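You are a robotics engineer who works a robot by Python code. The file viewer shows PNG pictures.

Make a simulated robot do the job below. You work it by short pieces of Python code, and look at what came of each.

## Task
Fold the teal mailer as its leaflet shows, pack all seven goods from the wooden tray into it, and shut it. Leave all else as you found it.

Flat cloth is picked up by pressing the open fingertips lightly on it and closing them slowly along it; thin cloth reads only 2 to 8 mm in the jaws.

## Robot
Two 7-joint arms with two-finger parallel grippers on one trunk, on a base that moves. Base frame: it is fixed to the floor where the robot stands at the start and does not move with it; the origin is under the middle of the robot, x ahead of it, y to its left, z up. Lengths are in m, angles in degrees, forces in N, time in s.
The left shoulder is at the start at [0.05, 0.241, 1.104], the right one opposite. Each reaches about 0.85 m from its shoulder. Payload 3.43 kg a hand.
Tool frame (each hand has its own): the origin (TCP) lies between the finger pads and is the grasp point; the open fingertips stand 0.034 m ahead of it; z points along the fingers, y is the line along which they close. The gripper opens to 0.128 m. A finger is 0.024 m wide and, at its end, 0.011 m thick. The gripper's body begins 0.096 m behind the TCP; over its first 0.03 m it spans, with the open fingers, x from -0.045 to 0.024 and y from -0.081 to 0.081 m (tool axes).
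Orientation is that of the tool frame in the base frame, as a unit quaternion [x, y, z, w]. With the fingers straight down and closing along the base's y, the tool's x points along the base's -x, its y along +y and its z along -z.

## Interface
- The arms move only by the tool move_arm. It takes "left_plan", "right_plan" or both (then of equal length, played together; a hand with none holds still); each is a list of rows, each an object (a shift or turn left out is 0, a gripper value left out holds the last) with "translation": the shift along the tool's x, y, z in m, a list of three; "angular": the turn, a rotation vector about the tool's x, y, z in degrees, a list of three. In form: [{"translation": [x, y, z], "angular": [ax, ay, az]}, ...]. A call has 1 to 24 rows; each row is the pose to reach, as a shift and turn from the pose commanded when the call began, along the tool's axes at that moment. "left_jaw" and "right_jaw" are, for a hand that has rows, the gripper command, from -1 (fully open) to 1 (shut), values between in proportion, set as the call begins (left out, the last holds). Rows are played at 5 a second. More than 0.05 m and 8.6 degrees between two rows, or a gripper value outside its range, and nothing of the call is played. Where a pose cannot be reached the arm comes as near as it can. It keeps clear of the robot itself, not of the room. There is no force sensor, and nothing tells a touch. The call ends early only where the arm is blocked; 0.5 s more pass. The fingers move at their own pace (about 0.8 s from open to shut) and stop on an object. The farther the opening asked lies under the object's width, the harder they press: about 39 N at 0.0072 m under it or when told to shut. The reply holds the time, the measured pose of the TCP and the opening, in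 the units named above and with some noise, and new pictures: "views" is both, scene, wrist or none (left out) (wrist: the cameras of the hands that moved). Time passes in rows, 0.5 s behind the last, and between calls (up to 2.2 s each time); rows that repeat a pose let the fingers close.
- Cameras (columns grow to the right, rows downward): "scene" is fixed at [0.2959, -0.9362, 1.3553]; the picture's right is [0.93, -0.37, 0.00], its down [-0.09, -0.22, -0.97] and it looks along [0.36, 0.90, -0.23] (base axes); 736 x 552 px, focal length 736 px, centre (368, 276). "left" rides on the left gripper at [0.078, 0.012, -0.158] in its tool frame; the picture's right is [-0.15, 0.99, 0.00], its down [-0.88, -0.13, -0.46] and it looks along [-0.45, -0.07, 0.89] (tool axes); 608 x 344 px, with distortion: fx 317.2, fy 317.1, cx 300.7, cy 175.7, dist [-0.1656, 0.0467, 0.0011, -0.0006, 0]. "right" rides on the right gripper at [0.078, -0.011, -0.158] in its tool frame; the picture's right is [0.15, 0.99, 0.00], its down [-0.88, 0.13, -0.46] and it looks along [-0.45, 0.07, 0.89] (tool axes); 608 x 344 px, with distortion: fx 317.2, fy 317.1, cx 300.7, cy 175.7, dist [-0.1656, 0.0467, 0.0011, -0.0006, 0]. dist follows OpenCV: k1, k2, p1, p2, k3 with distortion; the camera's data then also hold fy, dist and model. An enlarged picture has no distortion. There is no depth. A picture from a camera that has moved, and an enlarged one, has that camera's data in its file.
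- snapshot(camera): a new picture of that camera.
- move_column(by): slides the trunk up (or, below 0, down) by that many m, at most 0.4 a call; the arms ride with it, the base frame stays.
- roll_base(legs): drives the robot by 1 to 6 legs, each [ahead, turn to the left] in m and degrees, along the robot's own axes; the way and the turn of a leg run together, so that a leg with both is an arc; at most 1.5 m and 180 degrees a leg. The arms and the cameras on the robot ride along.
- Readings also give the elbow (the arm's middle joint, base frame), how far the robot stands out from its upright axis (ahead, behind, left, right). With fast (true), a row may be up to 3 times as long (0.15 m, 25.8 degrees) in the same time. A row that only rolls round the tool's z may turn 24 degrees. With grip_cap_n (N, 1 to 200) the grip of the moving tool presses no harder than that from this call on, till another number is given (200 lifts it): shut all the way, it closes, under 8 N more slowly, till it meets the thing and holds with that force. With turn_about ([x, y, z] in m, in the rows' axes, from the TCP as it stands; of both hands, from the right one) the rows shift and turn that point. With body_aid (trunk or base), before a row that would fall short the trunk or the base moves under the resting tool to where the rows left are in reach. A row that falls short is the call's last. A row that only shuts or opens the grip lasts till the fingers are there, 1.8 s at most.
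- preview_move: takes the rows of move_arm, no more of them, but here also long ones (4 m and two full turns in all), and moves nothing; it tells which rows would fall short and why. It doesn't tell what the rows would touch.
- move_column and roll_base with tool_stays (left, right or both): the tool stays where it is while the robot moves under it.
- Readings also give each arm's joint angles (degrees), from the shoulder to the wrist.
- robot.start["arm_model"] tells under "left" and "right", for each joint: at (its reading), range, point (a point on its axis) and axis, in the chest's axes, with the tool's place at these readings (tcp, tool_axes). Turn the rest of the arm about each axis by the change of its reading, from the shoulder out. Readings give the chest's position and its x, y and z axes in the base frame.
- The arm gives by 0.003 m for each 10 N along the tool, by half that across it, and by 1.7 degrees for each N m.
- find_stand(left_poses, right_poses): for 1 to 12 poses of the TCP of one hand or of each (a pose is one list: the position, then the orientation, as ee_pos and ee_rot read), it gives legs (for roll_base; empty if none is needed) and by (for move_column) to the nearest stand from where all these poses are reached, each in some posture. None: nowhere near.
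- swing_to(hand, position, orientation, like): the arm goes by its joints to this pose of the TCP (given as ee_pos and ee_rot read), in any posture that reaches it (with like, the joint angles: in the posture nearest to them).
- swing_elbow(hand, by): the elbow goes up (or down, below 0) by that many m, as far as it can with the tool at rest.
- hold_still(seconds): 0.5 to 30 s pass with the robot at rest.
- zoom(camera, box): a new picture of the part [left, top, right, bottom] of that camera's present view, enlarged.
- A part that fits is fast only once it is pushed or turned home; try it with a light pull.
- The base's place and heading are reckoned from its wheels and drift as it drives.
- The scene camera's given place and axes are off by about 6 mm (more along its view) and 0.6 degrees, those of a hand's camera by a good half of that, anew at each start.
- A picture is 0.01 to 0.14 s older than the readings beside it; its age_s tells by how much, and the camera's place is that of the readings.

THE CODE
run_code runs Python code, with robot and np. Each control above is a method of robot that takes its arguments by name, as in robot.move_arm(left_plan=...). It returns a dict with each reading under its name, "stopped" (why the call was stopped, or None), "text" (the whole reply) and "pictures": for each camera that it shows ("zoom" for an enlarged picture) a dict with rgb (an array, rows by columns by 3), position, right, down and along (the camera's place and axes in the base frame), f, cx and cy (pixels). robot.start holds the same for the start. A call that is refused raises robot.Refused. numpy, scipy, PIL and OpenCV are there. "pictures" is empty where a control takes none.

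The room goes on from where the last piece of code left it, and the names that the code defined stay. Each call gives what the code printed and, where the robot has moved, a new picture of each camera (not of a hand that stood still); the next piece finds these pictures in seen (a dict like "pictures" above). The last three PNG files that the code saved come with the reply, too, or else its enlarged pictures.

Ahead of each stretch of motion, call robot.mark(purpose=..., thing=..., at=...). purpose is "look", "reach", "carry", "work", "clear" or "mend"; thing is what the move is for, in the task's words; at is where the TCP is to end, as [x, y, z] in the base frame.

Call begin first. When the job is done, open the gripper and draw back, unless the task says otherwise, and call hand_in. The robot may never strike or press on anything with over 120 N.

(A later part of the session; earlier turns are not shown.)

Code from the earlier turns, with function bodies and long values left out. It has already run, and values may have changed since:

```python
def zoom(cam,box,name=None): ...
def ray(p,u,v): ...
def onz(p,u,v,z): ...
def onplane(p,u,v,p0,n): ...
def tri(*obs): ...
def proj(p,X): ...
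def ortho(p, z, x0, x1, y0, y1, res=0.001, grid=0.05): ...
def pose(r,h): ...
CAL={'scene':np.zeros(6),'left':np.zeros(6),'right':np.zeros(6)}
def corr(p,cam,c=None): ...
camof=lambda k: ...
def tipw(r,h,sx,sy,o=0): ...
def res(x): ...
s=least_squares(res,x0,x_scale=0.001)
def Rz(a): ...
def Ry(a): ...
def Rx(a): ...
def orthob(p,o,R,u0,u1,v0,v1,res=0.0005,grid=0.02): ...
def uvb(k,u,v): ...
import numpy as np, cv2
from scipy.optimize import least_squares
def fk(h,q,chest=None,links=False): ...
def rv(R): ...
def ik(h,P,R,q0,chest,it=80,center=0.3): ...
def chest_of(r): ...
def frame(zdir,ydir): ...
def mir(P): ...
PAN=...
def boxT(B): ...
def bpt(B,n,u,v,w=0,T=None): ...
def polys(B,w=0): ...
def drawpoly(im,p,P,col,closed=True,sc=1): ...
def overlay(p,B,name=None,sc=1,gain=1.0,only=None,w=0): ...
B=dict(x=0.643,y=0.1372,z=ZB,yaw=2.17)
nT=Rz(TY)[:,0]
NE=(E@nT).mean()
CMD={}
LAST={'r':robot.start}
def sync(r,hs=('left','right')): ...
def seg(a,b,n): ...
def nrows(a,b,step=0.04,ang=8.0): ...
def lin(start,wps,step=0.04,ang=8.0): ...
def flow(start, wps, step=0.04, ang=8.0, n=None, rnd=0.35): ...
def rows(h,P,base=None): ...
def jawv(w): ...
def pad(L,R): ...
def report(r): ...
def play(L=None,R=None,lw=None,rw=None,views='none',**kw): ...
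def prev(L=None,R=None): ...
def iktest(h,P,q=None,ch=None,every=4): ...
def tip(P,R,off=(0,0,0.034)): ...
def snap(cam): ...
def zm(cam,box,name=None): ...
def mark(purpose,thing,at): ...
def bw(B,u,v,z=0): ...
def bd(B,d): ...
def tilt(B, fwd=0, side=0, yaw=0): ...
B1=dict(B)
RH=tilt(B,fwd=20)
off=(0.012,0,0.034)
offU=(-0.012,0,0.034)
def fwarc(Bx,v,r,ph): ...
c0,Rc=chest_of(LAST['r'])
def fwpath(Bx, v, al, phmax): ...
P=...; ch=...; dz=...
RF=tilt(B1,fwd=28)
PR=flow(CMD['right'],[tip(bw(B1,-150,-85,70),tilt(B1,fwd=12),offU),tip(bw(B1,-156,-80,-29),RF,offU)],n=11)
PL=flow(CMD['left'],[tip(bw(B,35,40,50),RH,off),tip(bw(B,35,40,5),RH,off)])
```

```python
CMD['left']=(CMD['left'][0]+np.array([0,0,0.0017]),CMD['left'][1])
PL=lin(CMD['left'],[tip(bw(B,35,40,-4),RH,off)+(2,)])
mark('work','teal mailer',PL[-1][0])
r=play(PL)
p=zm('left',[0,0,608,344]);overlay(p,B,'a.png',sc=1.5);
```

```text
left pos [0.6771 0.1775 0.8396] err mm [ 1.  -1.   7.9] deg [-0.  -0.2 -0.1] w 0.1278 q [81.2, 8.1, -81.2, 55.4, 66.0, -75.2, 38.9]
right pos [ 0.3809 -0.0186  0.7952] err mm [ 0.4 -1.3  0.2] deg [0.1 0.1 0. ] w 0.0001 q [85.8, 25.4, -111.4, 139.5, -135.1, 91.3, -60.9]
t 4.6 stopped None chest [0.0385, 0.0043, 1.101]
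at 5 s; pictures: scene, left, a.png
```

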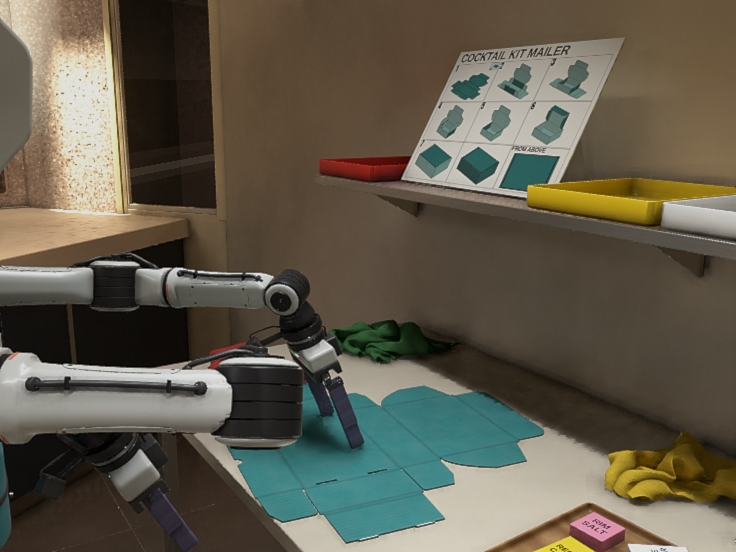

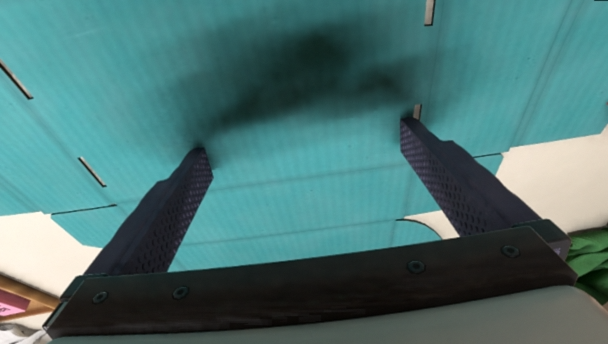

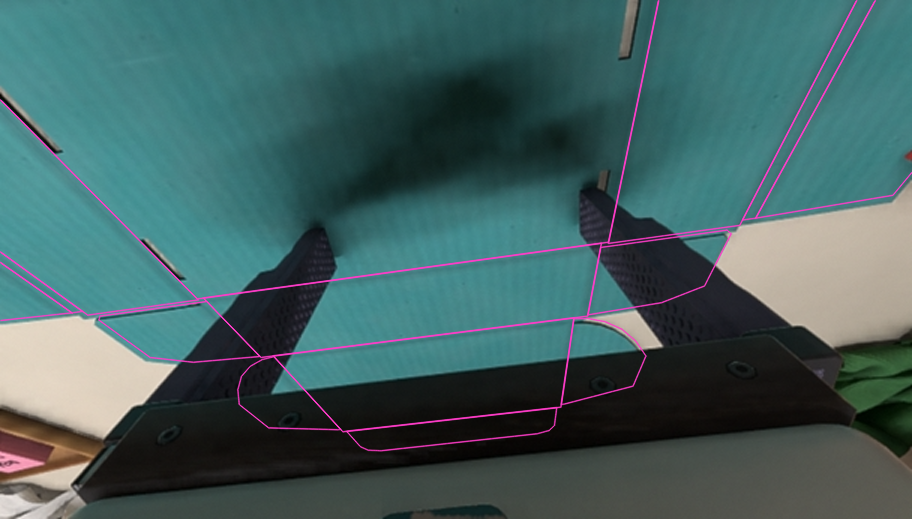

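```python
def res2(x): return np.r_[res(x),(x[18]-0.8035)/0.0003]
s2=least_squares(res2,s.x,x_scale=0.001);print(s2.cost,s2.x[18])
for i,c in enumerate(['scene','left','right']): CAL[c]=s2.x[6*i:6*i+6];print(c,CAL[c][:3],np.degrees(CAL[c][3:]))
print(s2.x[19:].reshape(-1,2))
ZB=0.8035;ZT=ZB-0.003;B['z']=ZB;B1['z']=ZB
PL=lin(CMD['left'],[tip(bw(B,35,40,-4),RH,off)+(1,)])+lin(tip(bw(B,35,40,-4),RH,off),[tip(bw(B1,35,40,-4),tilt(B1,fwd=20),off)+(8,)])
mark('work','teal mailer',PL[-1][0])
r=play(PL)
overlay(zm('left',[0,0,608,344]),B1,'a.png',sc=1.5);
overlay(zm('scene',[130,340,530,552]),B1,'b.png',sc=1.5);
```

```text
23.938805883160402 0.8031981797101324
scene [0.0021 0.0029 0.0037] [ 0.3717 -0.2991 -0.1353]
left [-0.0032 -0.     -0.0006] [-0.1539 -0.0176  0.2892]
right [ 0.001  -0.0015 -0.0047] [ 0.106   0.5128 -0.0687]
[[ 0.5785 -0.1374]
 [ 0.5686 -0.0616]
 [ 0.5151 -0.061 ]
 [ 0.4945  0.0113]
 [ 0.4904  0.12  ]
 [ 0.558   0.4063]
 [ 0.5535  0.3292]
 [ 0.4854  0.2512]
 [ 0.4895  0.1424]
 [ 0.5005  0.3255]
 [ 0.4888  0.3004]]
left pos [0.5718 0.1439 0.8393] err mm [2.  0.7 3.7] deg [ 0.3 -0.6 -0. ] w 0.1276 q [79.7, 16.6, -84.4, 88.0, 60.6, -85.6, 71.4]
right pos [ 0.3813 -0.0186  0.7949] err mm [ 0.8 -1.3 -0.1] deg [0.1 0.2 0.1] w 0.0001 q [85.5, 25.3, -111.7, 139.4, -135.6, 91.2, -60.8]
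t 6.9 stopped None chest [0.0396, 0.0036, 1.1038]
at 7 s; pictures: scene, left, a.png, b.png
```

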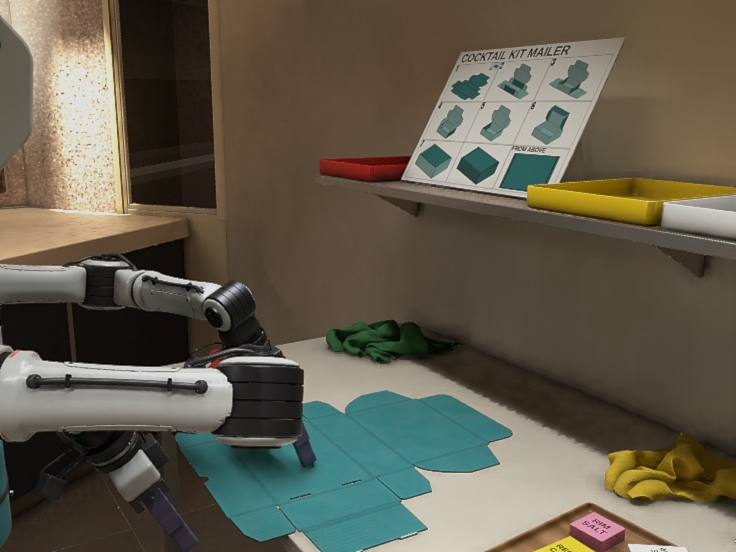

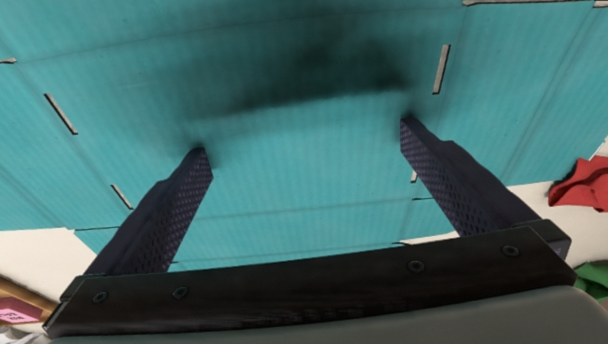

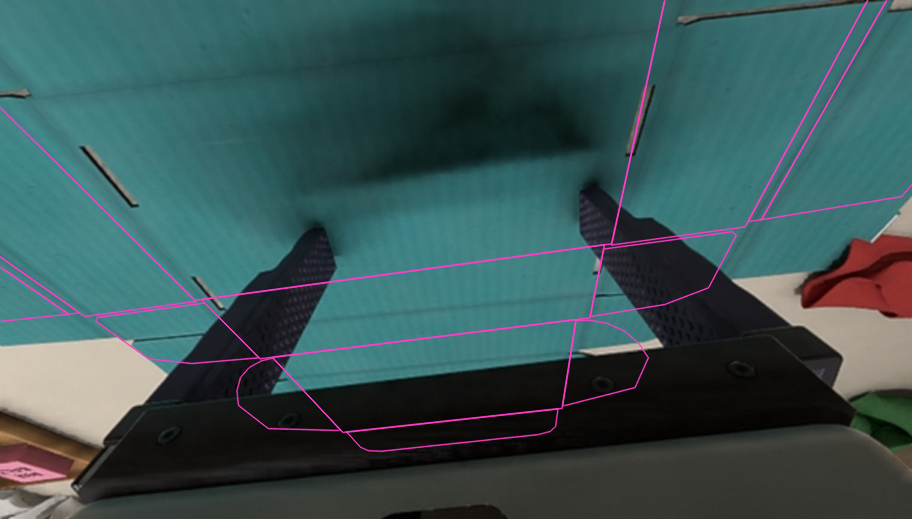

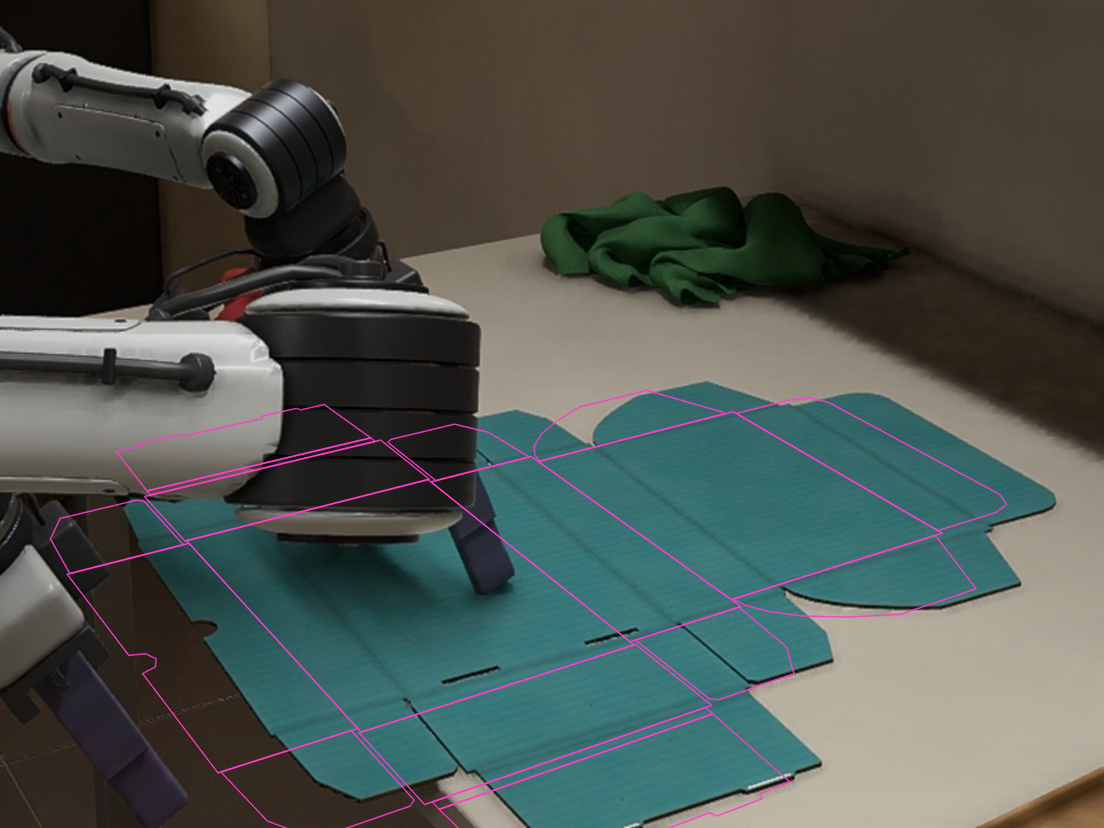

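```python
def fitB(B0,obs,keys,sig=None,verbose=True):
    def mk(x):
        b=dict(B0)
        for k,v in zip(keys,x): b[k]=v/1e3 if k in 'xyz' else v
        return b
    x0=np.array([B0.get(k,0)*(1e3 if k in 'xyz' else 1) for k in keys],float)
    def f(x):
        b=mk(x);T=boxT(b);r=[]
        for o in obs:
            p,sc,n,uvw,px=o
            X=bpt(b,n,*uvw,T=T);d=np.linalg.norm(X-p['position'])
            r+=list((proj(p,X)[0]-((np.array(px)+0.5)/sc-0.5))*d/p['f']*1e3)
        return np.r_[r,(x-x0)*0.003]
    s=least_squares(f,x0)
    if verbose: print({k:round(float(v),1) for k,v in zip(keys,s.x)},'res mm',s.fun[:-len(keys)].round(1).tolist())
    return mk(s.x)
pl=zm('left',[0,0,608,344]);ps=zm('scene',[130,340,530,552])
oS=[(ps,1.5,'flR',(276,-174),(1019,582)),(ps,1.5,'eBR',(134,-193.5),(833,658)),(ps,1.5,'iR',(73.5,-272.5),(821,763)),(ps,1.5,'eFR',(-134,-193.5),(359,796)),(ps,1.5,'F',(-152,-119.5),(272,735)),(ps,1.5,'flL',(276,174),(708,381))]
oL=[(pl,1.5,'base',(-58,-116),(84,147)),(pl,1.5,'base',(-25.5,-116),(134,205)),(pl,1.5,'base',(-58,116),(651,86)),(pl,1.5,'base',(-25.5,116),(631,155)),(pl,1.5,'base',(25.5,-116),(196,277))]
Bs=fitB(B1,oS,['x','y','yaw']);Bl=fitB(B1,oL,['x','y','yaw'])
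B=fitB(B1,oS+oL,['x','y','yaw'])
def tob(B,P): return (np.array(P)-np.array([B['x'],B['y'],B['z']]))@Rz(B['yaw'])*1e3
print('edge at u',[(NE-bw(B,0,v)@nT)*1e3 for v in (-270,-120,0,120,270)])
print('holder',tob(B,CMD['left'][0]+CMD['left'][1]@np.array(off)))
overlay(ps,B,'b.png',sc=1.5);
```

```text
{'x': 580.3, 'y': 113.9, 'yaw': 8.2} res mm [1.3, -1.5, 0.6, -0.7, 0.9, -1.0, -0.9, 2.2, -2.2, -0.0, 0.4, -1.4]
{'x': 582.9, 'y': 111.6, 'yaw': 8.1} res mm [-0.0, -0.8, 1.0, 1.0, -0.2, -0.5, -0.2, 0.4, -0.7, -0.3]
{'x': 581.5, 'y': 112.6, 'yaw': 8.1} res mm [3.2, -0.9, 2.3, -0.1, 2.4, -0.4, 0.4, 2.7, -0.9, 0.4, 2.4, -1.1, 0.3, -2.5, 1.4, -0.5, 1.7, -2.2, 1.5, -1.0, -0.2, -1.4]
edge at u [np.float64(-89.18925977719915), np.float64(-97.72763574094311), np.float64(-104.55833651193814), np.float64(-111.38903728293337), np.float64(-119.9274132466771)]
holder [-6.8931 32.0365 -4.    ]
at 7 s; pictures: b.png
```

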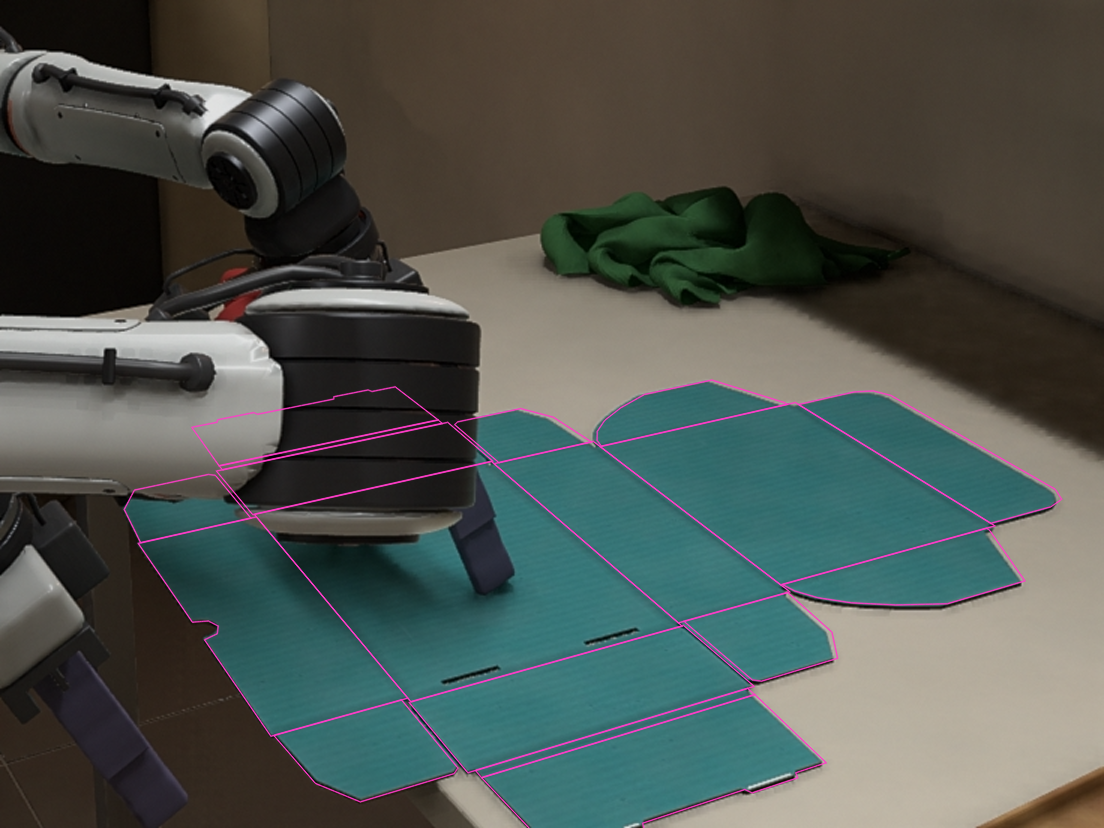

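```python
SC=0.995
for n,(par,p,a,poly) in list(PAN.items()):
    PAN[n]=(par,None if p is None else (p[0]*SC,p[1]*SC),a,[(u*SC,v*SC) for u,v in poly])
def bpt(B,n,u,v,w=0,T=None):
    R,t=(T or boxT(B))[n];return R@np.array([u*SC,v*SC,w])/1e3+t
B=fitB(B,oS+oL+oL,['x','y','yaw'])
RF=tilt(B,fwd=28)
pts=fwpath(B,-95,28,115)[0]
PR=lin(CMD['right'],[tip(pts[0],RF,offU)+(2,)]+[tip(p,RF,offU)+(1,) for p in pts[1:]])
PR+=[PR[-1]]
PR+=lin(PR[-1],[tip(bw(B,-115,-100,55),RF,offU)+(3,)])
prev(R=PR)
mark('work','front wall of the teal mailer',PR[-5][0])
r=play(R=PR)
```

```text
{'x': 581.8, 'y': 111.9, 'yaw': 8.1} res mm [2.2, -0.6, 1.7, -0.1, 1.8, -0.6, 1.1, 2.2, 0.1, 0.1, 2.4, -0.3, 0.6, -2.0, 1.5, -0.2, -0.0, -1.3, -0.1, -0.4, -0.3, -1.4, 0.6, -2.0, 1.5, -0.2, -0.0, -1.3, -0.1, -0.4, -0.3, -1.4]
every row is in reach
left pos [0.572  0.1444 0.8392] err mm [2.2 1.2 3.6] deg [ 0.2 -0.4  0.4] w 0.1277 q [79.7, 16.5, -84.3, 87.7, 60.7, -85.7, 71.5]
right pos [ 0.4556 -0.009   0.8821] err mm [-0.1 -2.  -0.8] deg [0.2 0.1 0.1] w 0.0001 q [96.5, 30.9, -99.1, 131.0, -117.0, 88.7, -75.1]
t 10.7 stopped None chest [0.0396, 0.0036, 1.1039]
at 11 s; pictures: scene, right
```

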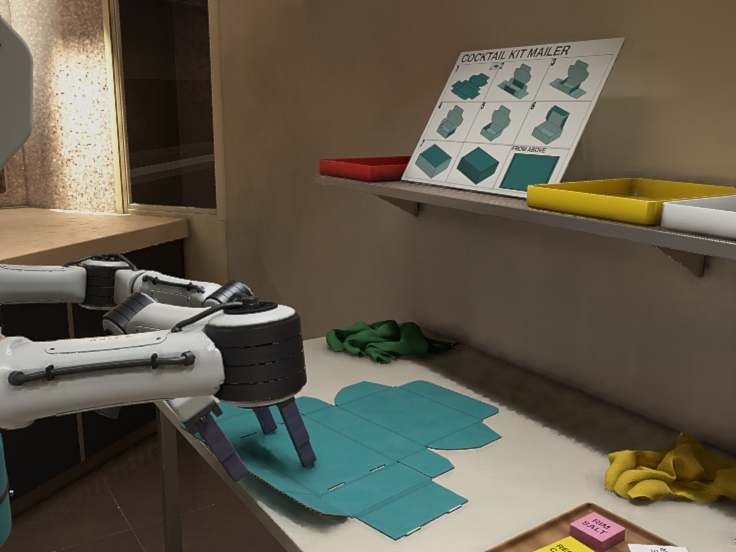

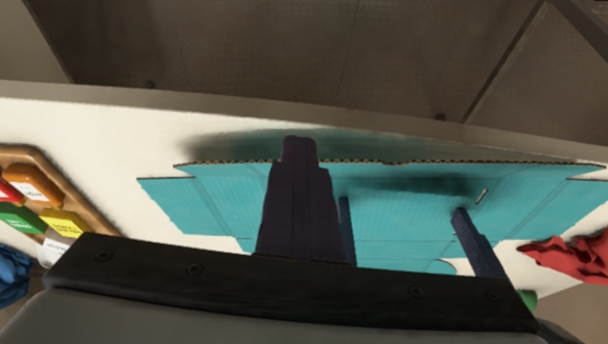

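```python
ps=zm('scene',[170,350,530,552],'a.png');pl=zm('left',[0,0,608,344],'b.png');pr=zm('right',[100,100,608,300],'c.png')
```

```text
at 11 s; pictures: a.png, b.png, c.png
```

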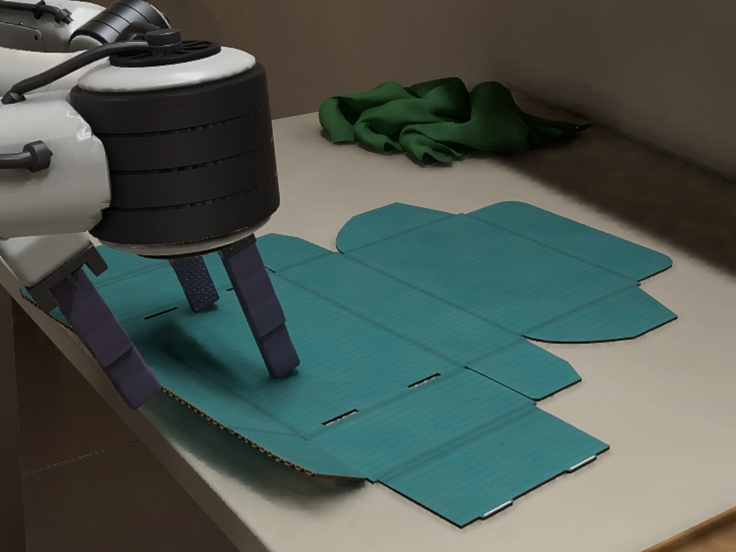

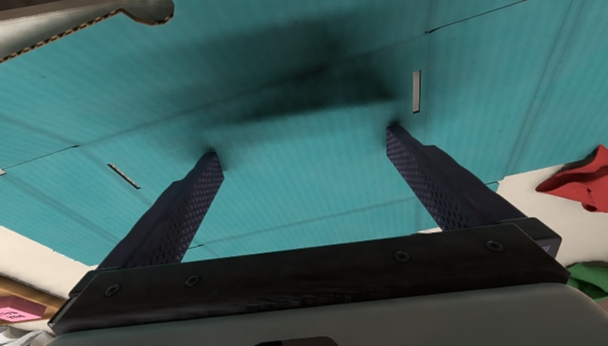

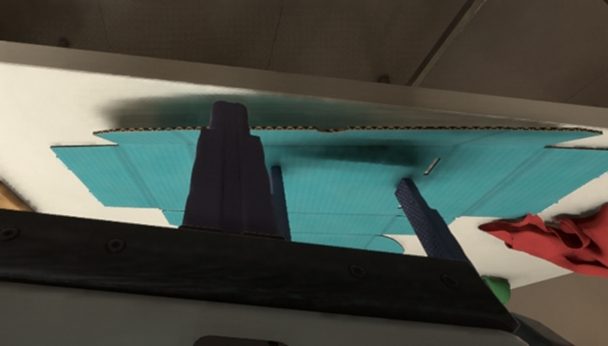

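```python
o1=[(ps,1,'flR',(276,-174),(677,316)),(ps,1,'eBR',(134,-193.5),(581,378)),(ps,1,'iR',(73.5,-272.5),(610,446)),(ps,1,'iR',(-73.5,-272.5),(461,525)),(ps,1,'flL',(276,174),(397,202)),(ps,1,'eFR',(-134,-193.5),(316,474))]
o2=[(pl,1,'base',(-58,-116),(109,164)),(pl,1,'base',(-25.5,-116),(139,188)),(pl,1,'base',(-58,116),(417,71)),(pl,1,'base',(-25.5,116),(416,113)),(pl,1,'F',(-152,-11),(122,9))]
o3=[(pr,1,'iR',(-73.5,-272.5),(51,146)),(pr,1,'eFR',(-134,-193.5),(94,133)),(pr,1,'eFL',(-134,193.5),(600,132))]
B['F']=40;Bold=dict(B)
B=fitB(B,o1+o2+o3,['x','y','yaw','F'])
def tipnow(h,off=(0,0,0.034)): return tob(B,CMD[h][0]+CMD[h][1]@np.array(off))
print('holder',tipnow('left',(0.012,0.069,0.034)),tipnow('left',(0.012,-0.069,0.034)),'right',tipnow('right',offU),tipnow('right',(0.012,0,0.034)),'deepest',tob(B,pts[-1]))
print('edge at u',[round((NE-bw(B,0,v)@nT)*1e3) for v in (-270,-120,0,120,270)])
overlay(ps,B,'a.png',sc=1.5);overlay(pl,B,'b.png',sc=1.5);
```

```text
{'x': 612.1, 'y': 125.6, 'yaw': 21.0, 'F': 25.3} res mm [0.7, -1.9, 1.4, -1.1, 0.7, -1.2, -0.2, 0.2, 2.1, -1.0, -0.5, -0.1, 0.6, -1.9, 0.7, -0.8, 1.1, -1.8, 1.3, -1.7, -0.3, -1.9, -1.8, 2.6, -1.4, 1.3, -1.1, 1.1]
holder [-21.2993  99.612   -4.    ] [-44.3264 -36.4533  -4.    ] right [-167.5794  -73.7252   55.    ] [-188.2351  -68.9934   43.7327] deepest [-109.2022  -81.9687   48.3469]
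edge at u [-182, -157, -137, -117, -92]
at 11 s; pictures: a.png, b.png
```

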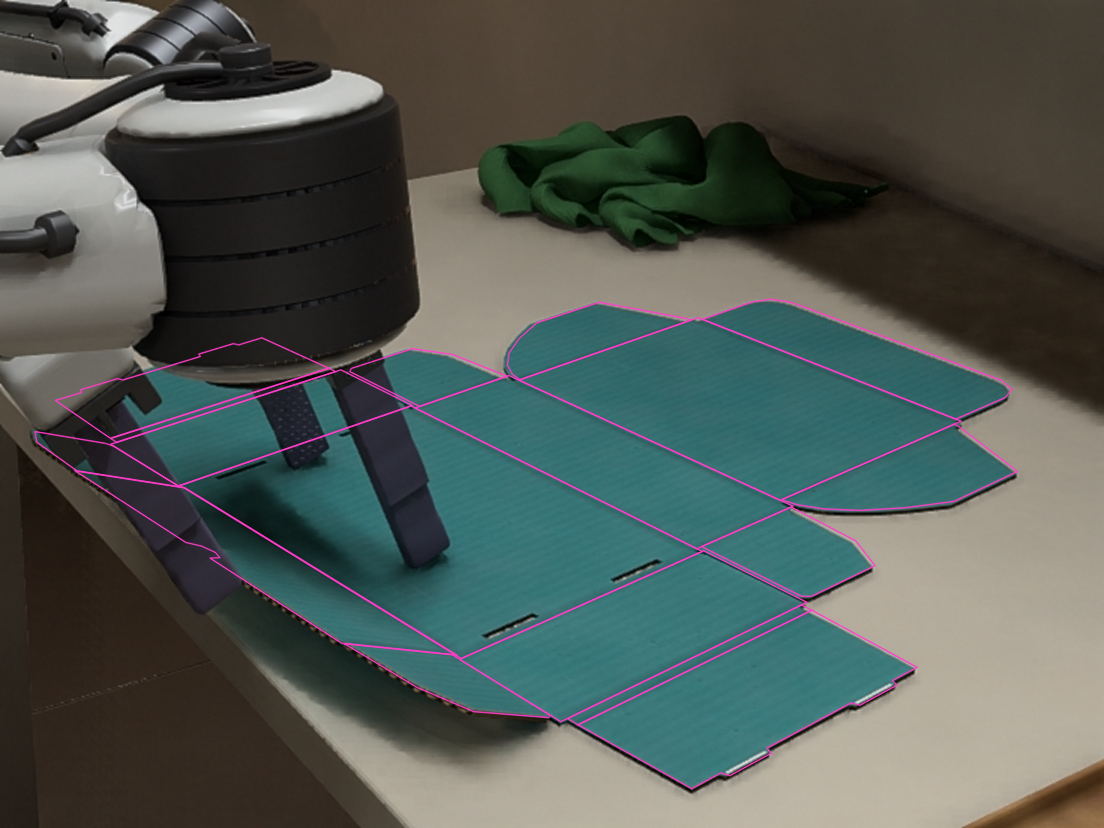

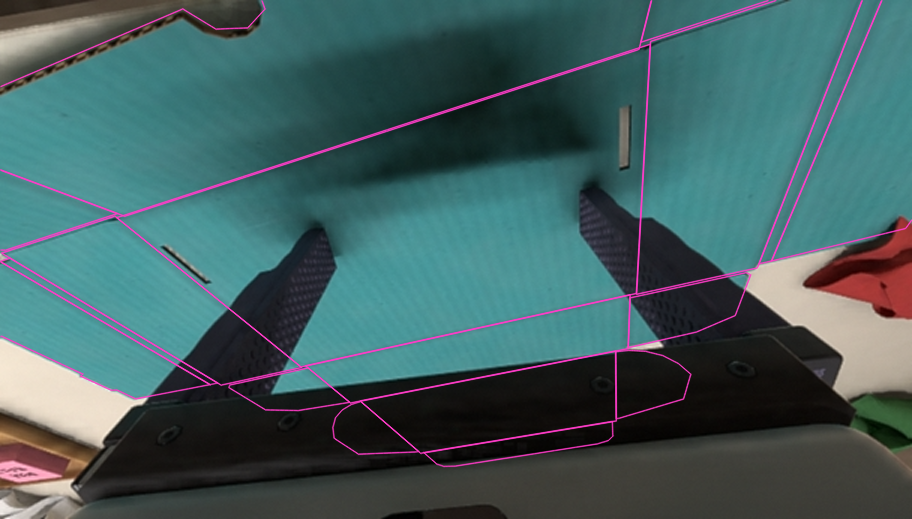

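```python
lib3=r'''
from matplotlib.path import Path as _P
'''
def inpoly(P,poly):
    c=np.array(poly,np.float32);return np.array([cv2.pointPolygonTest(c,(float(a),float(b)),False)>=0 for a,b in P])
SAMP={}
for n,(par,p,a,poly) in PAN.items():
    A=np.array(poly);g=np.array([(u,v) for u in np.arange(A[:,0].min(),A[:,0].max(),5) for v in np.arange(A[:,1].min(),A[:,1].max(),5)])
    e=np.vstack([a+np.linspace(0,1,int(np.linalg.norm(b-a)/2.5)+2)[:,None]*(b-a) for a,b in zip(A,np.roll(A,-1,0))])
    S=np.vstack([g[inpoly(g,poly)],e]);SAMP[n]=np.c_[S,np.full(len(S),-1.5)]/1e3
def handboxes(h,w):
    s=1 if h=='left' else -1;w2=w/2;Bx={}
    for sy,nm in ((1,'+'),(-1,'-')):
        Bx['tip'+nm]=((-0.012,0.012),sorted((sy*w2,sy*(w2+0.011))),(0.002,0.034))
        Bx['fin'+nm]=((-0.012,0.012),sorted((sy*w2,sy*(w2+0.017))),(-0.096,0.002))
    Bx['body']=((-0.045,0.024),(-0.081,0.081),(-0.126,-0.096))
    Bx['house']=((-0.058,0.036),(-0.062,0.062),(-0.165,-0.126))
    Bx['neck']=((-0.04,0.04),(-0.04,0.04),(-0.2,-0.165))
    Bx['wrist']=((-0.048,0.048),(-0.048,0.048),(-0.28,-0.2))
    Bx['cam']=((0.062,0.102),(s*0.012-0.017,s*0.012+0.017),(-0.19,-0.15))
    return Bx
def sdbox(Q,b):
    b=np.array(b);d=np.abs(Q-b.mean(1))-(b[:,1]-b[:,0])/2
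    return np.linalg.norm(np.maximum(d,0),axis=1)+np.minimum(d.max(1),0)
def handpts(h,ps,w):
    out={}
    for k,b in handboxes(h,w).items():
        g=np.stack(np.meshgrid(*[np.linspace(a[0],a[1],max(2,int((a[1]-a[0])/0.012)+1)) for a in b]),-1).reshape(-1,3);out[k]=ps[0]+g@ps[1].T
    return out
def clear(h,ps,w,B,other=None,lim=10,skip=()):
    T=boxT(B);out=[];HB=handboxes(h,w)
    for n,S in SAMP.items():
        if n in skip: continue
        Q=(S@T[n][0].T+T[n][1]-ps[0])@ps[1]
        for k,b in HB.items():
            d=sdbox(Q,b).min()*1e3-1.5
            if d<lim: out.append((round(float(d),1),k,n))
    for k,P in handpts(h,ps,w).items():
        on=P@nT>NE
        if on.any():
            d=(P[on,2].min()-ZT)*1e3
            if d<lim: out.append((round(float(d),1),k,'table'))
    if other:
        for k2,P in handpts(*other).items():
            Q=(P-ps[0])@ps[1]
            for k,b in HB.items():
                d=sdbox(Q,b).min()*1e3
                if d<lim+15: out.append((round(float(d),1),k,'other '+k2))
    return sorted(out)[:8]
RH=tilt(B,fwd=16);HL=tip(bw(B,8,-10,-10.5),RH,off)
RF=tilt(B,fwd=28,side=15)
def edgept(th,s,al=28,H=72.5):
    return (-79.5-H*np.cos(np.radians(th))+s*np.sin(np.radians(al)),-2.5+H*np.sin(np.radians(th))-s*np.cos(np.radians(al)))
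uz=[edgept(25,15),edgept(35,15),edgept(45,14)]+[(-79.5-60*np.cos(np.radians(ph)),-1.5+60*np.sin(np.radians(ph))) for ph in (56,68,80,92,104,115,126)]
print(np.round(uz).tolist())
oc=(-0.012,0.008,0.034)
FW=[tip(bw(B,u,-70,z),RF,oc) for u,z in uz]
for i,th in [(0,25),(4,68),(7,104),(9,126)]:
    print(th,clear('right',FW[i],0,dict(B,F=th),('left',HL,0.128)),clear('left',HL,0.128,dict(B,F=th),skip=('base',)))
PL=flow(CMD['left'],[(CMD['left'][0]+[0,0,0.014],CMD['left'][1]),(HL[0]+[0,0,0.022],RH),HL],step=0.02,rnd=0.45)
PR=flow(CMD['right'],[tip(bw(B,-165,-70,20),RF,oc),tip(bw(B,uz[0][0]-6,-70,uz[0][1]),RF,oc)],n=len(PL))
print(len(PL),len(PR));prev(PL,PR);q=iktest('right',PR+FW);iktest('left',PL)
```

```text
[[-138.0, 15.0], [-132.0, 26.0], [-124.0, 36.0], [-113.0, 48.0], [-102.0, 54.0], [-90.0, 58.0], [-77.0, 58.0], [-65.0, 57.0], [-54.0, 53.0], [-44.0, 47.0]]
25 [(-0.4, 'tip+', 'F'), (0.8, 'tip-', 'F'), (7.5, 'tip-', 'table'), (9.5, 'fin-', 'F')] [(-7.5, 'tip+', 'table'), (-7.5, 'tip-', 'table')]
68 [(-1.1, 'tip+', 'F'), (-0.0, 'tip-', 'F'), (21.4, 'body', 'other cam')] [(-7.5, 'tip+', 'table'), (-7.5, 'tip-', 'table')]
104 [(-1.3, 'tip-', 'F'), (-0.2, 'tip+', 'F'), (3.0, 'house', 'other wrist'), (6.6, 'body', 'other wrist'), (12.2, 'body', 'other cam'), (14.7, 'body', 'other neck')] [(-7.5, 'tip+', 'table'), (-7.5, 'tip-', 'table')]
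126 [(-5.9, 'body', 'other wrist'), (-2.2, 'tip-', 'F'), (-1.0, 'body', 'other neck'), (-1.0, 'tip+', 'F'), (1.7, 'house', 'other wrist'), (9.3, 'body', 'other house'), (11.2, 'body', 'other cam'), (12.0, 'house', 'other neck')] [(-7.5, 'tip+', 'table'), (-7.5, 'tip-', 'table')]
5 5
every row is in reach
0 [  97.   35. -102.  133. -119.   82.  -78.] e 0.0000 a 0.0 margin 11 elbow [ 0.43 -0.33  1.13]
4 [  83.   50.  -96.  130. -125.   63.  -99.] e 0.0000 a 0.0 margin 14 elbow [ 0.39 -0.4   1.07]
8 [  85.   48.  -90.  124. -117.   65. -104.] e 0.0000 a 0.0 margin 20 elbow [ 0.4  -0.39  1.08]
12 [  87.   43.  -91.  113. -112.   63. -111.] e 0.0000 a 0.0 margin 31 elbow [ 0.41 -0.37  1.09]
14 [  87.   41.  -92.  108. -112.   61. -113.] e 0.0000 a 0.0 margin 36 elbow [ 0.41 -0.36  1.09]
0 [ 83.  15. -86.  85.  64. -85.  72.] e 0.0000 a 0.0 margin 30 elbow [0.33 0.37 1.07]
4 [ 84.   2. -90.  61.  70. -81.  70.] e 0.0000 a 0.0 margin 25 elbow [0.35 0.3  1.07]
at 11 s; pictures: scene
```

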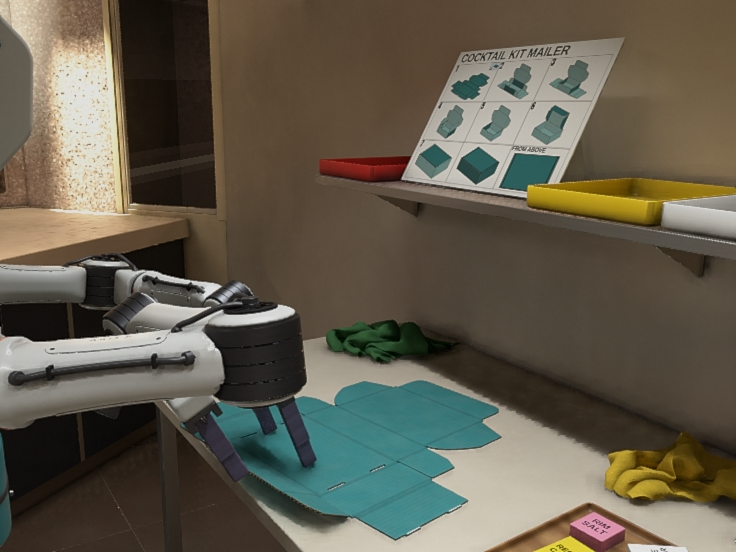

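```python
RH=tilt(B,fwd=15);HL=tip(bw(B,12,-2,-10.5),RH,off)
FW=[tip(bw(B,u,-70,z),tilt(B,fwd=28+12*i/9,side=15+13*i/9),oc) for i,(u,z) in enumerate(uz)]
for i,th in [(0,25),(2,45),(4,68),(7,104),(9,126)]:
    print(th,clear('right',FW[i],0,dict(B,F=th),('left',HL,0.128)),clear('left',HL,0.128,dict(B,F=th),skip=('base',)))
PL=flow(CMD['left'],[(CMD['left'][0]+[0,0,0.016],CMD['left'][1]),(HL[0]+[0,0,0.024],RH),HL],step=0.016,rnd=0.4)
PR=flow(CMD['right'],[tip(bw(B,-165,-70,20),RF,oc),tip(bw(B,uz[0][0]-6,-70,uz[0][1]),RF,oc)],n=len(PL))
print([tob(B,p+R@np.array(off)).round(0).tolist() for p,R in PL])
prev(PL,PR);q=iktest('right',PR+FW)
```

```text
25 [(-0.4, 'tip+', 'F'), (0.8, 'tip-', 'F'), (7.5, 'tip-', 'table'), (9.5, 'fin-', 'F')] [(-7.5, 'tip+', 'table'), (-7.5, 'tip-', 'table')]
45 [(0.1, 'tip+', 'F'), (1.7, 'tip-', 'F')] [(-7.5, 'tip+', 'table'), (-7.5, 'tip-', 'table')]
68 [(-1.0, 'tip+', 'F'), (0.1, 'tip-', 'F')] [(-7.5, 'tip+', 'table'), (-7.5, 'tip-', 'table')]
104 [(-1.6, 'tip-', 'F'), (-1.0, 'tip+', 'F')] [(-7.5, 'tip+', 'table'), (-7.5, 'tip-', 'table')]
126 [(-4.2, 'tip-', 'F'), (-2.2, 'tip+', 'F')] [(-7.5, 'tip+', 'table'), (-7.5, 'tip-', 'table')]
[[-30.0, 30.0, 9.0], [-19.0, 22.0, 12.0], [-8.0, 13.0, 13.0], [3.0, 4.0, 12.0], [12.0, -2.0, 4.0], [12.0, -2.0, -11.0]]
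every row is in reach
0 [  97.   34. -102.  132. -118.   83.  -77.] e 0.0000 a 0.0 margin 12 elbow [ 0.43 -0.33  1.13]
4 [  84.   51.  -97.  134. -126.   65.  -95.] e 0.0000 a 0.0 margin 10 elbow [ 0.39 -0.41  1.08]
8 [  80.   51.  -90.  128. -124.   62. -101.] e 0.0000 a 0.0 margin 16 elbow [ 0.38 -0.41  1.07]
12 [  77.   51.  -86.  123. -126.   55. -103.] e 0.0000 a 0.0 margin 21 elbow [ 0.38 -0.41  1.06]
15 [  71.   50.  -83.  117. -132.   48. -102.] e 0.0000 a 0.0 margin 27 elbow [ 0.38 -0.4   1.04]
at 11 s; pictures: scene
```

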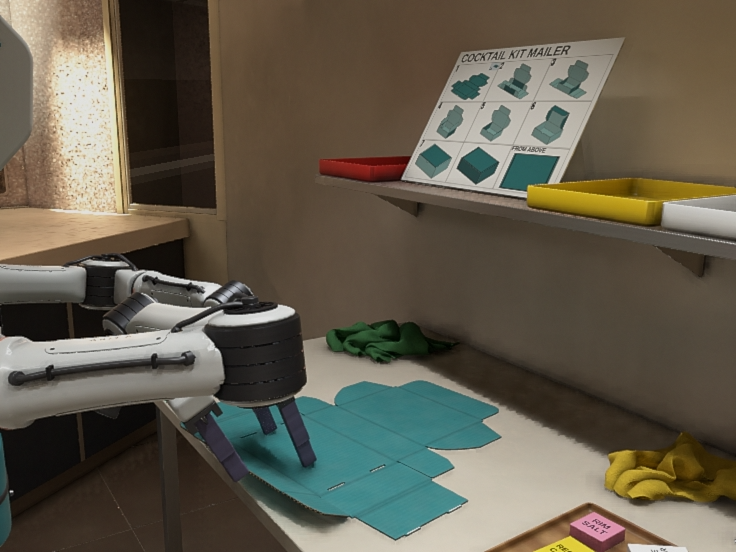

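```python
mark('mend','front wall of the teal mailer',HL[0])
r=play(PL,PR)
if not r['stopped']:
    mark('work','front wall of the teal mailer',FW[-1][0])
    r=play(R=lin(CMD['right'],[f+(1,) for f in FW[:6]]))
    overlay(zm('scene',[170,350,530,552]),dict(B,F=80),'a.png',sc=1.3);overlay(zm('left',[0,0,608,344]),dict(B,F=80),'b.png',sc=1.3)
```

```text
left pos [0.628  0.1294 0.838 ] err mm [1.4 0.4 9.1] deg [ 0.1 -0.2 -0.1] w 0.1273 q [80.9, 2.8, -81.4, 59.8, 64.2, -86.2, 66.0]
right pos [ 0.4828 -0.0151  0.8404] err mm [ 0.  -1.1  0.5] deg [-0.1 -0.2  0.3] w 0.0001 q [87.9, 49.6, -101.6, 129.6, -124.9, 59.9, -96.6]
t 12.9 stopped None chest [0.0392, 0.0034, 1.104]
left pos [0.6269 0.1281 0.8379] err mm [ 0.3 -0.9  9. ] deg [ 0.1 -0.3  0.2] w 0.1274 q [81.1, 2.7, -81.4, 59.7, 64.2, -86.3, 66.2]
right pos [0.5315 0.0006 0.8787] err mm [ 0.1 -2.6  1.1] deg [0.  0.3 0.2] w 0.0001 q [90.0, 51.5, -99.0, 124.3, -122.7, 51.1, -98.3]
t 14.5 stopped None chest [0.0387, 0.004, 1.1018]
at 15 s; pictures: scene, right, left, a.png, b.png
```

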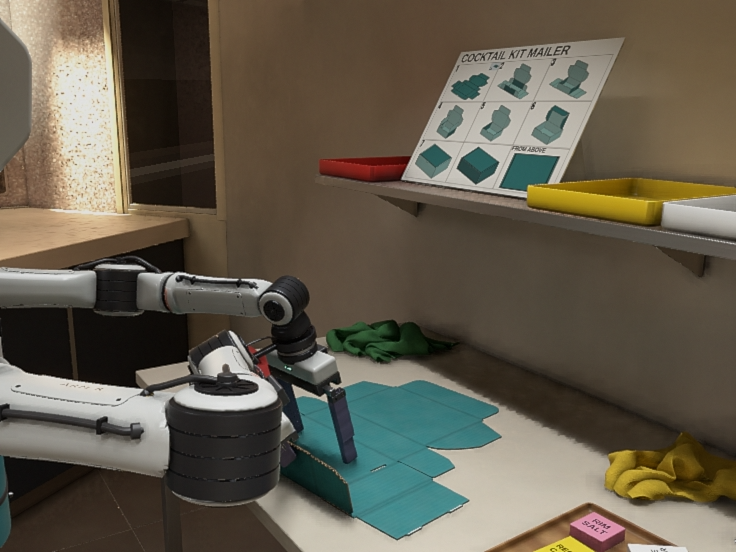

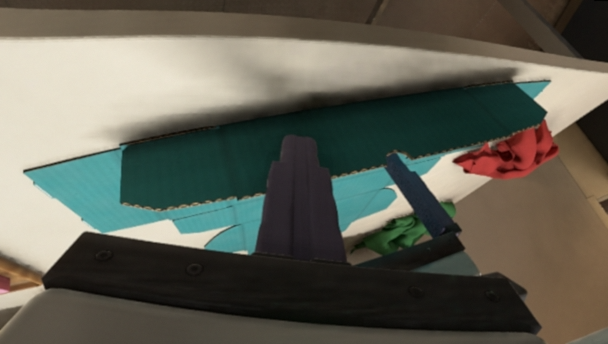

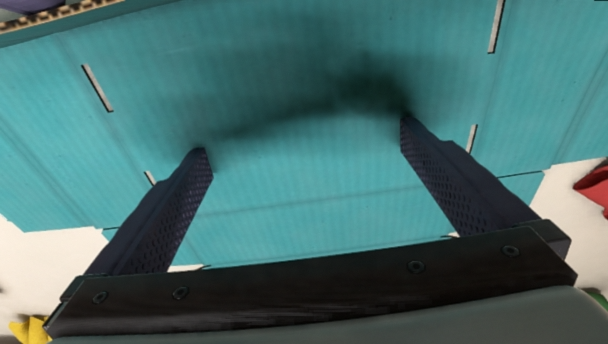

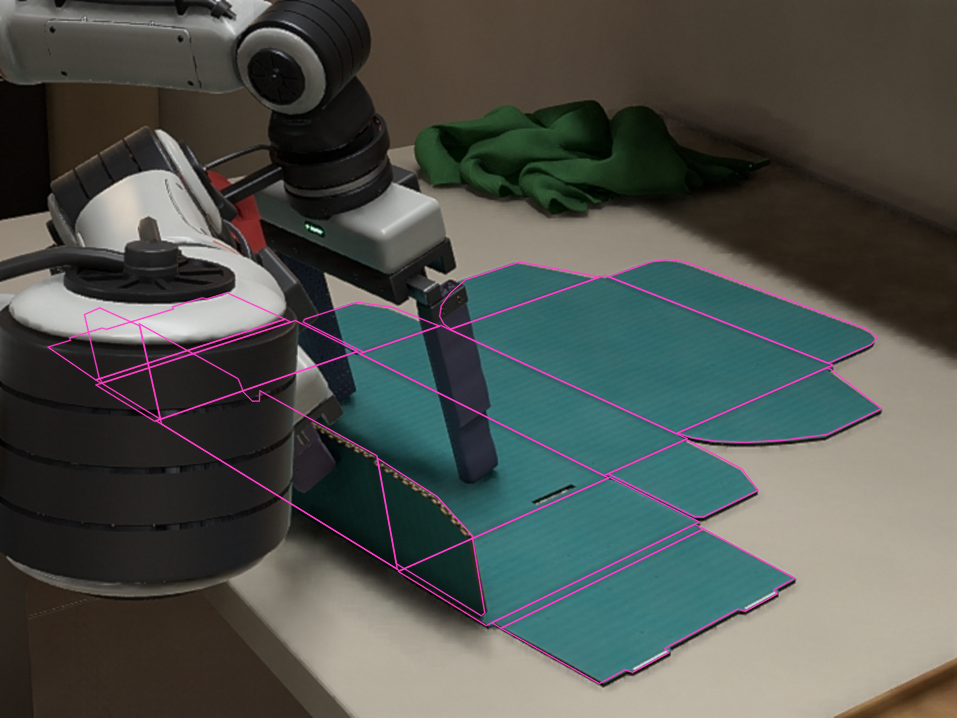

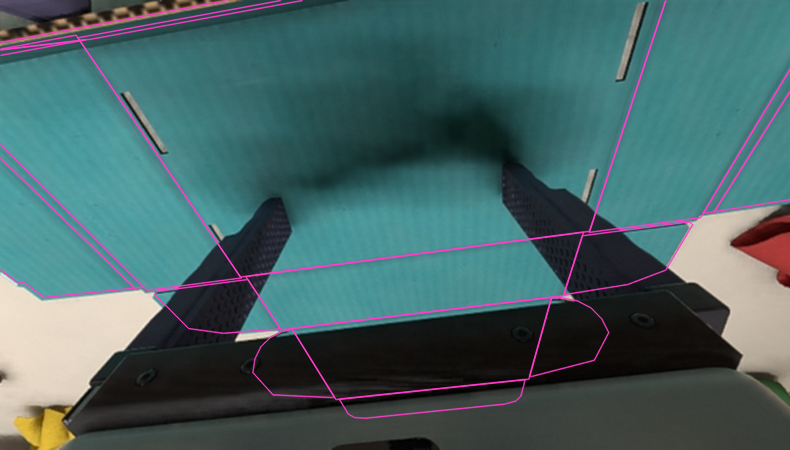

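```python
back=tip(bw(B,-105,-72,66),tilt(B,fwd=30,side=22),oc)
PR=lin(CMD['right'],[f+(1,) for f in FW[6:]])+[FW[-1]]
PR+=lin(PR[-1],[FW[7]+(1,),back+(2,)])
r=play(R=PR)
ps=zm('scene',[230,400,430,552]);pr=zm('right',[0,40,608,260])
overlay(ps,dict(B,F=90),'a.png',sc=1.3);overlay(pr,dict(B,F=90),'b.png',sc=1.5);
```

```text
left pos [0.6269 0.1281 0.8379] err mm [ 0.3 -0.9  9. ] deg [ 0.1 -0.3  0.2] w 0.1274 q [80.7, 2.7, -81.6, 59.6, 63.9, -85.9, 66.3]
right pos [ 0.5213 -0.0026  0.8883] err mm [1.3 1.6 0.1] deg [0.  0.  0.1] w 0.0001 q [92.3, 52.0, -98.6, 123.7, -113.8, 52.5, -103.9]
t 16.8 stopped None chest [0.0371, 0.0037, 1.1067]
at 17 s; pictures: scene, right, a.png, b.png
```

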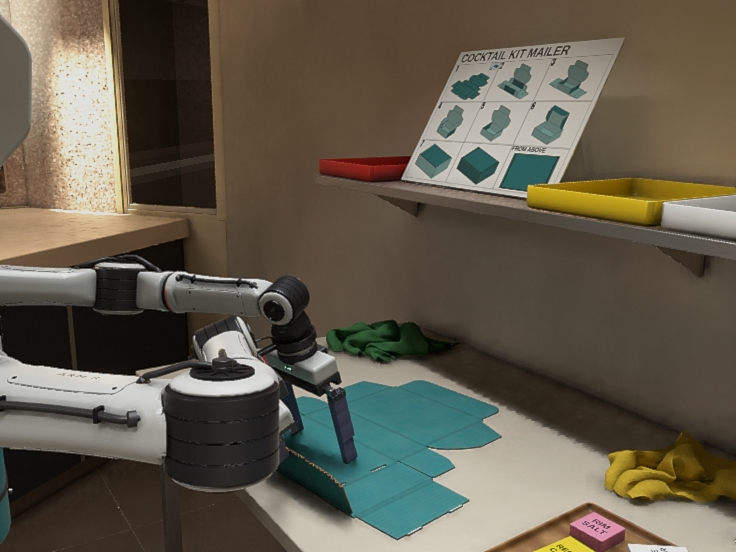

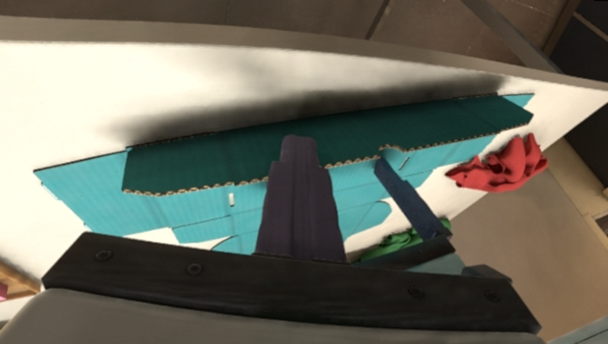

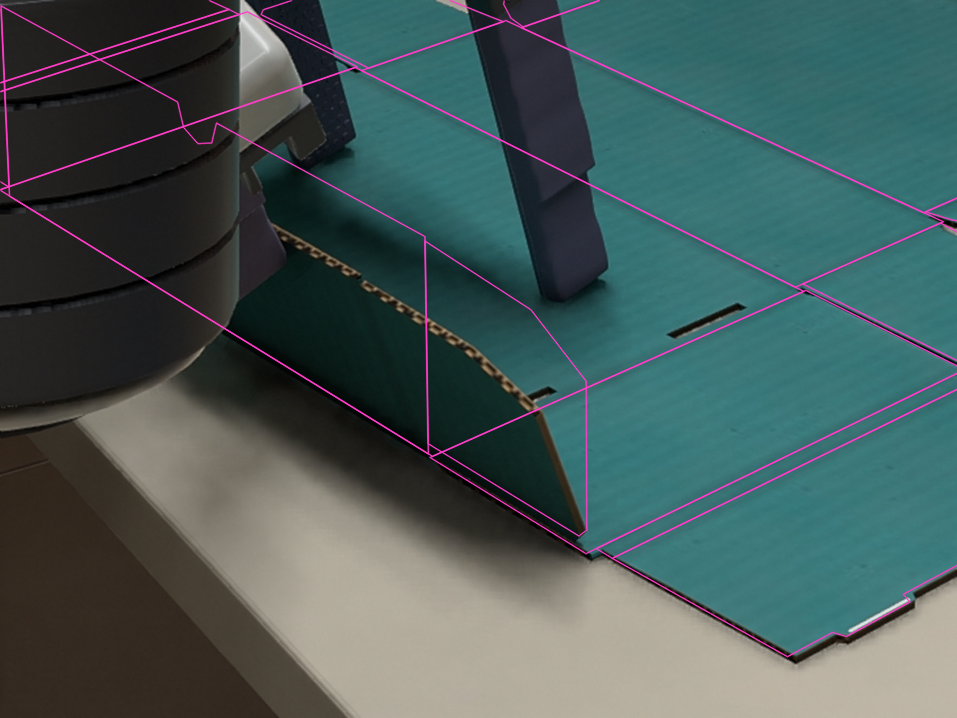

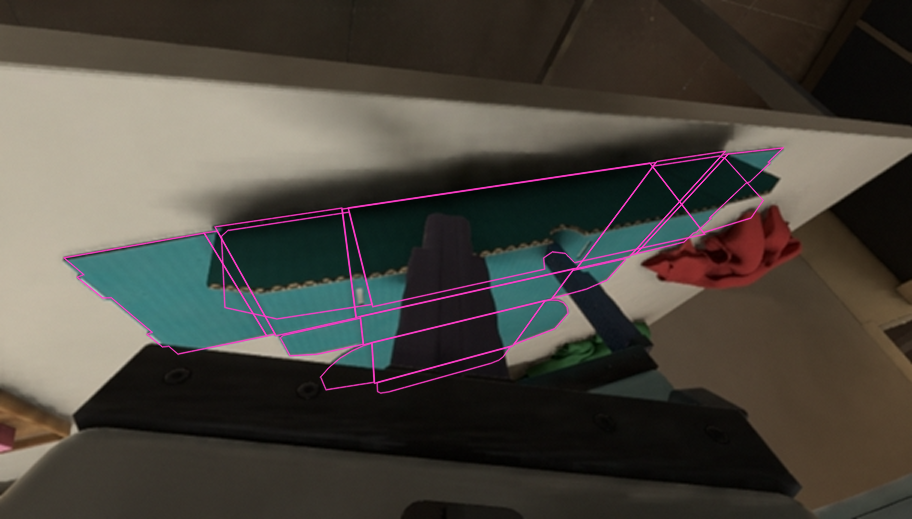

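```python
b=fitB(dict(B,F=70),[(ps,1.3,'eFR',(-134,-193.5,-1.5),(537,408)),(ps,1.3,'eFR',(-147,-169,-1.5),(468,346)),(ps,1.3,'F',(-152,-119.5,-1.5),(360,275))],['F'])
b2=fitB(dict(B,F=70),[(pr,1.5,'eFR',(-134,-193.5,-1.5),(208,286)),(pr,1.5,'eFL',(-134,193.5,-1.5),(780,179))],['F'])
print(clear('right',pose(r,'right'),0,b))
zm('right',[230,110,370,200],'a.png');
```

```text
{'F': 71.5} res mm [-0.3, 1.1, 0.5, -0.0, -0.0, -0.7]
{'F': 70.7} res mm [1.8, -1.4, 0.1, 0.5]
[(-0.2, 'tip+', 'F'), (1.4, 'tip-', 'F')]
at 17 s; pictures: a.png
```

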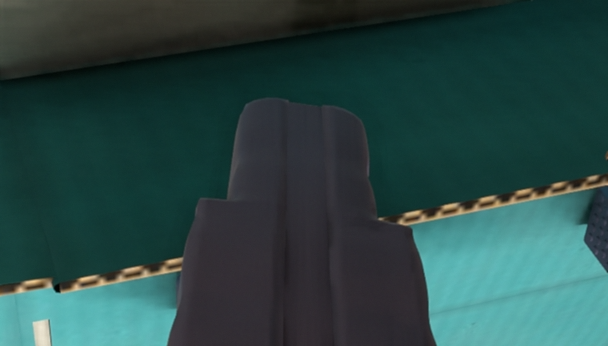

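```python
PR=lin(CMD['right'],[tip(bw(B,-150,-80,72),tilt(B,fwd=24,side=20),oc)+(3,)])
mark('clear','front wall of the teal mailer',PR[-1][0])
r=play(R=PR)
ps=zm('scene',[230,400,430,552]);pr=zm('right',[0,40,608,260])
overlay(ps,dict(B,F=60),'a.png',sc=1.3);overlay(pr,dict(B,F=60),'b.png',sc=1.5);
```

```text
left pos [0.6269 0.1281 0.8379] err mm [ 0.3 -0.9  9. ] deg [ 0.1 -0.3  0.2] w 0.1274 q [80.7, 2.7, -81.6, 59.6, 63.9, -85.9, 66.3]
right pos [ 0.4846 -0.0289  0.8972] err mm [ 1.2 -1.8 -0.2] deg [-0.1 -0.   0.2] w 0.0001 q [95.5, 55.6, -97.5, 128.5, -104.2, 58.3, -108.3]
t 18.3 stopped None chest [0.0371, 0.0036, 1.1067]
at 18 s; pictures: scene, right, a.png, b.png
```

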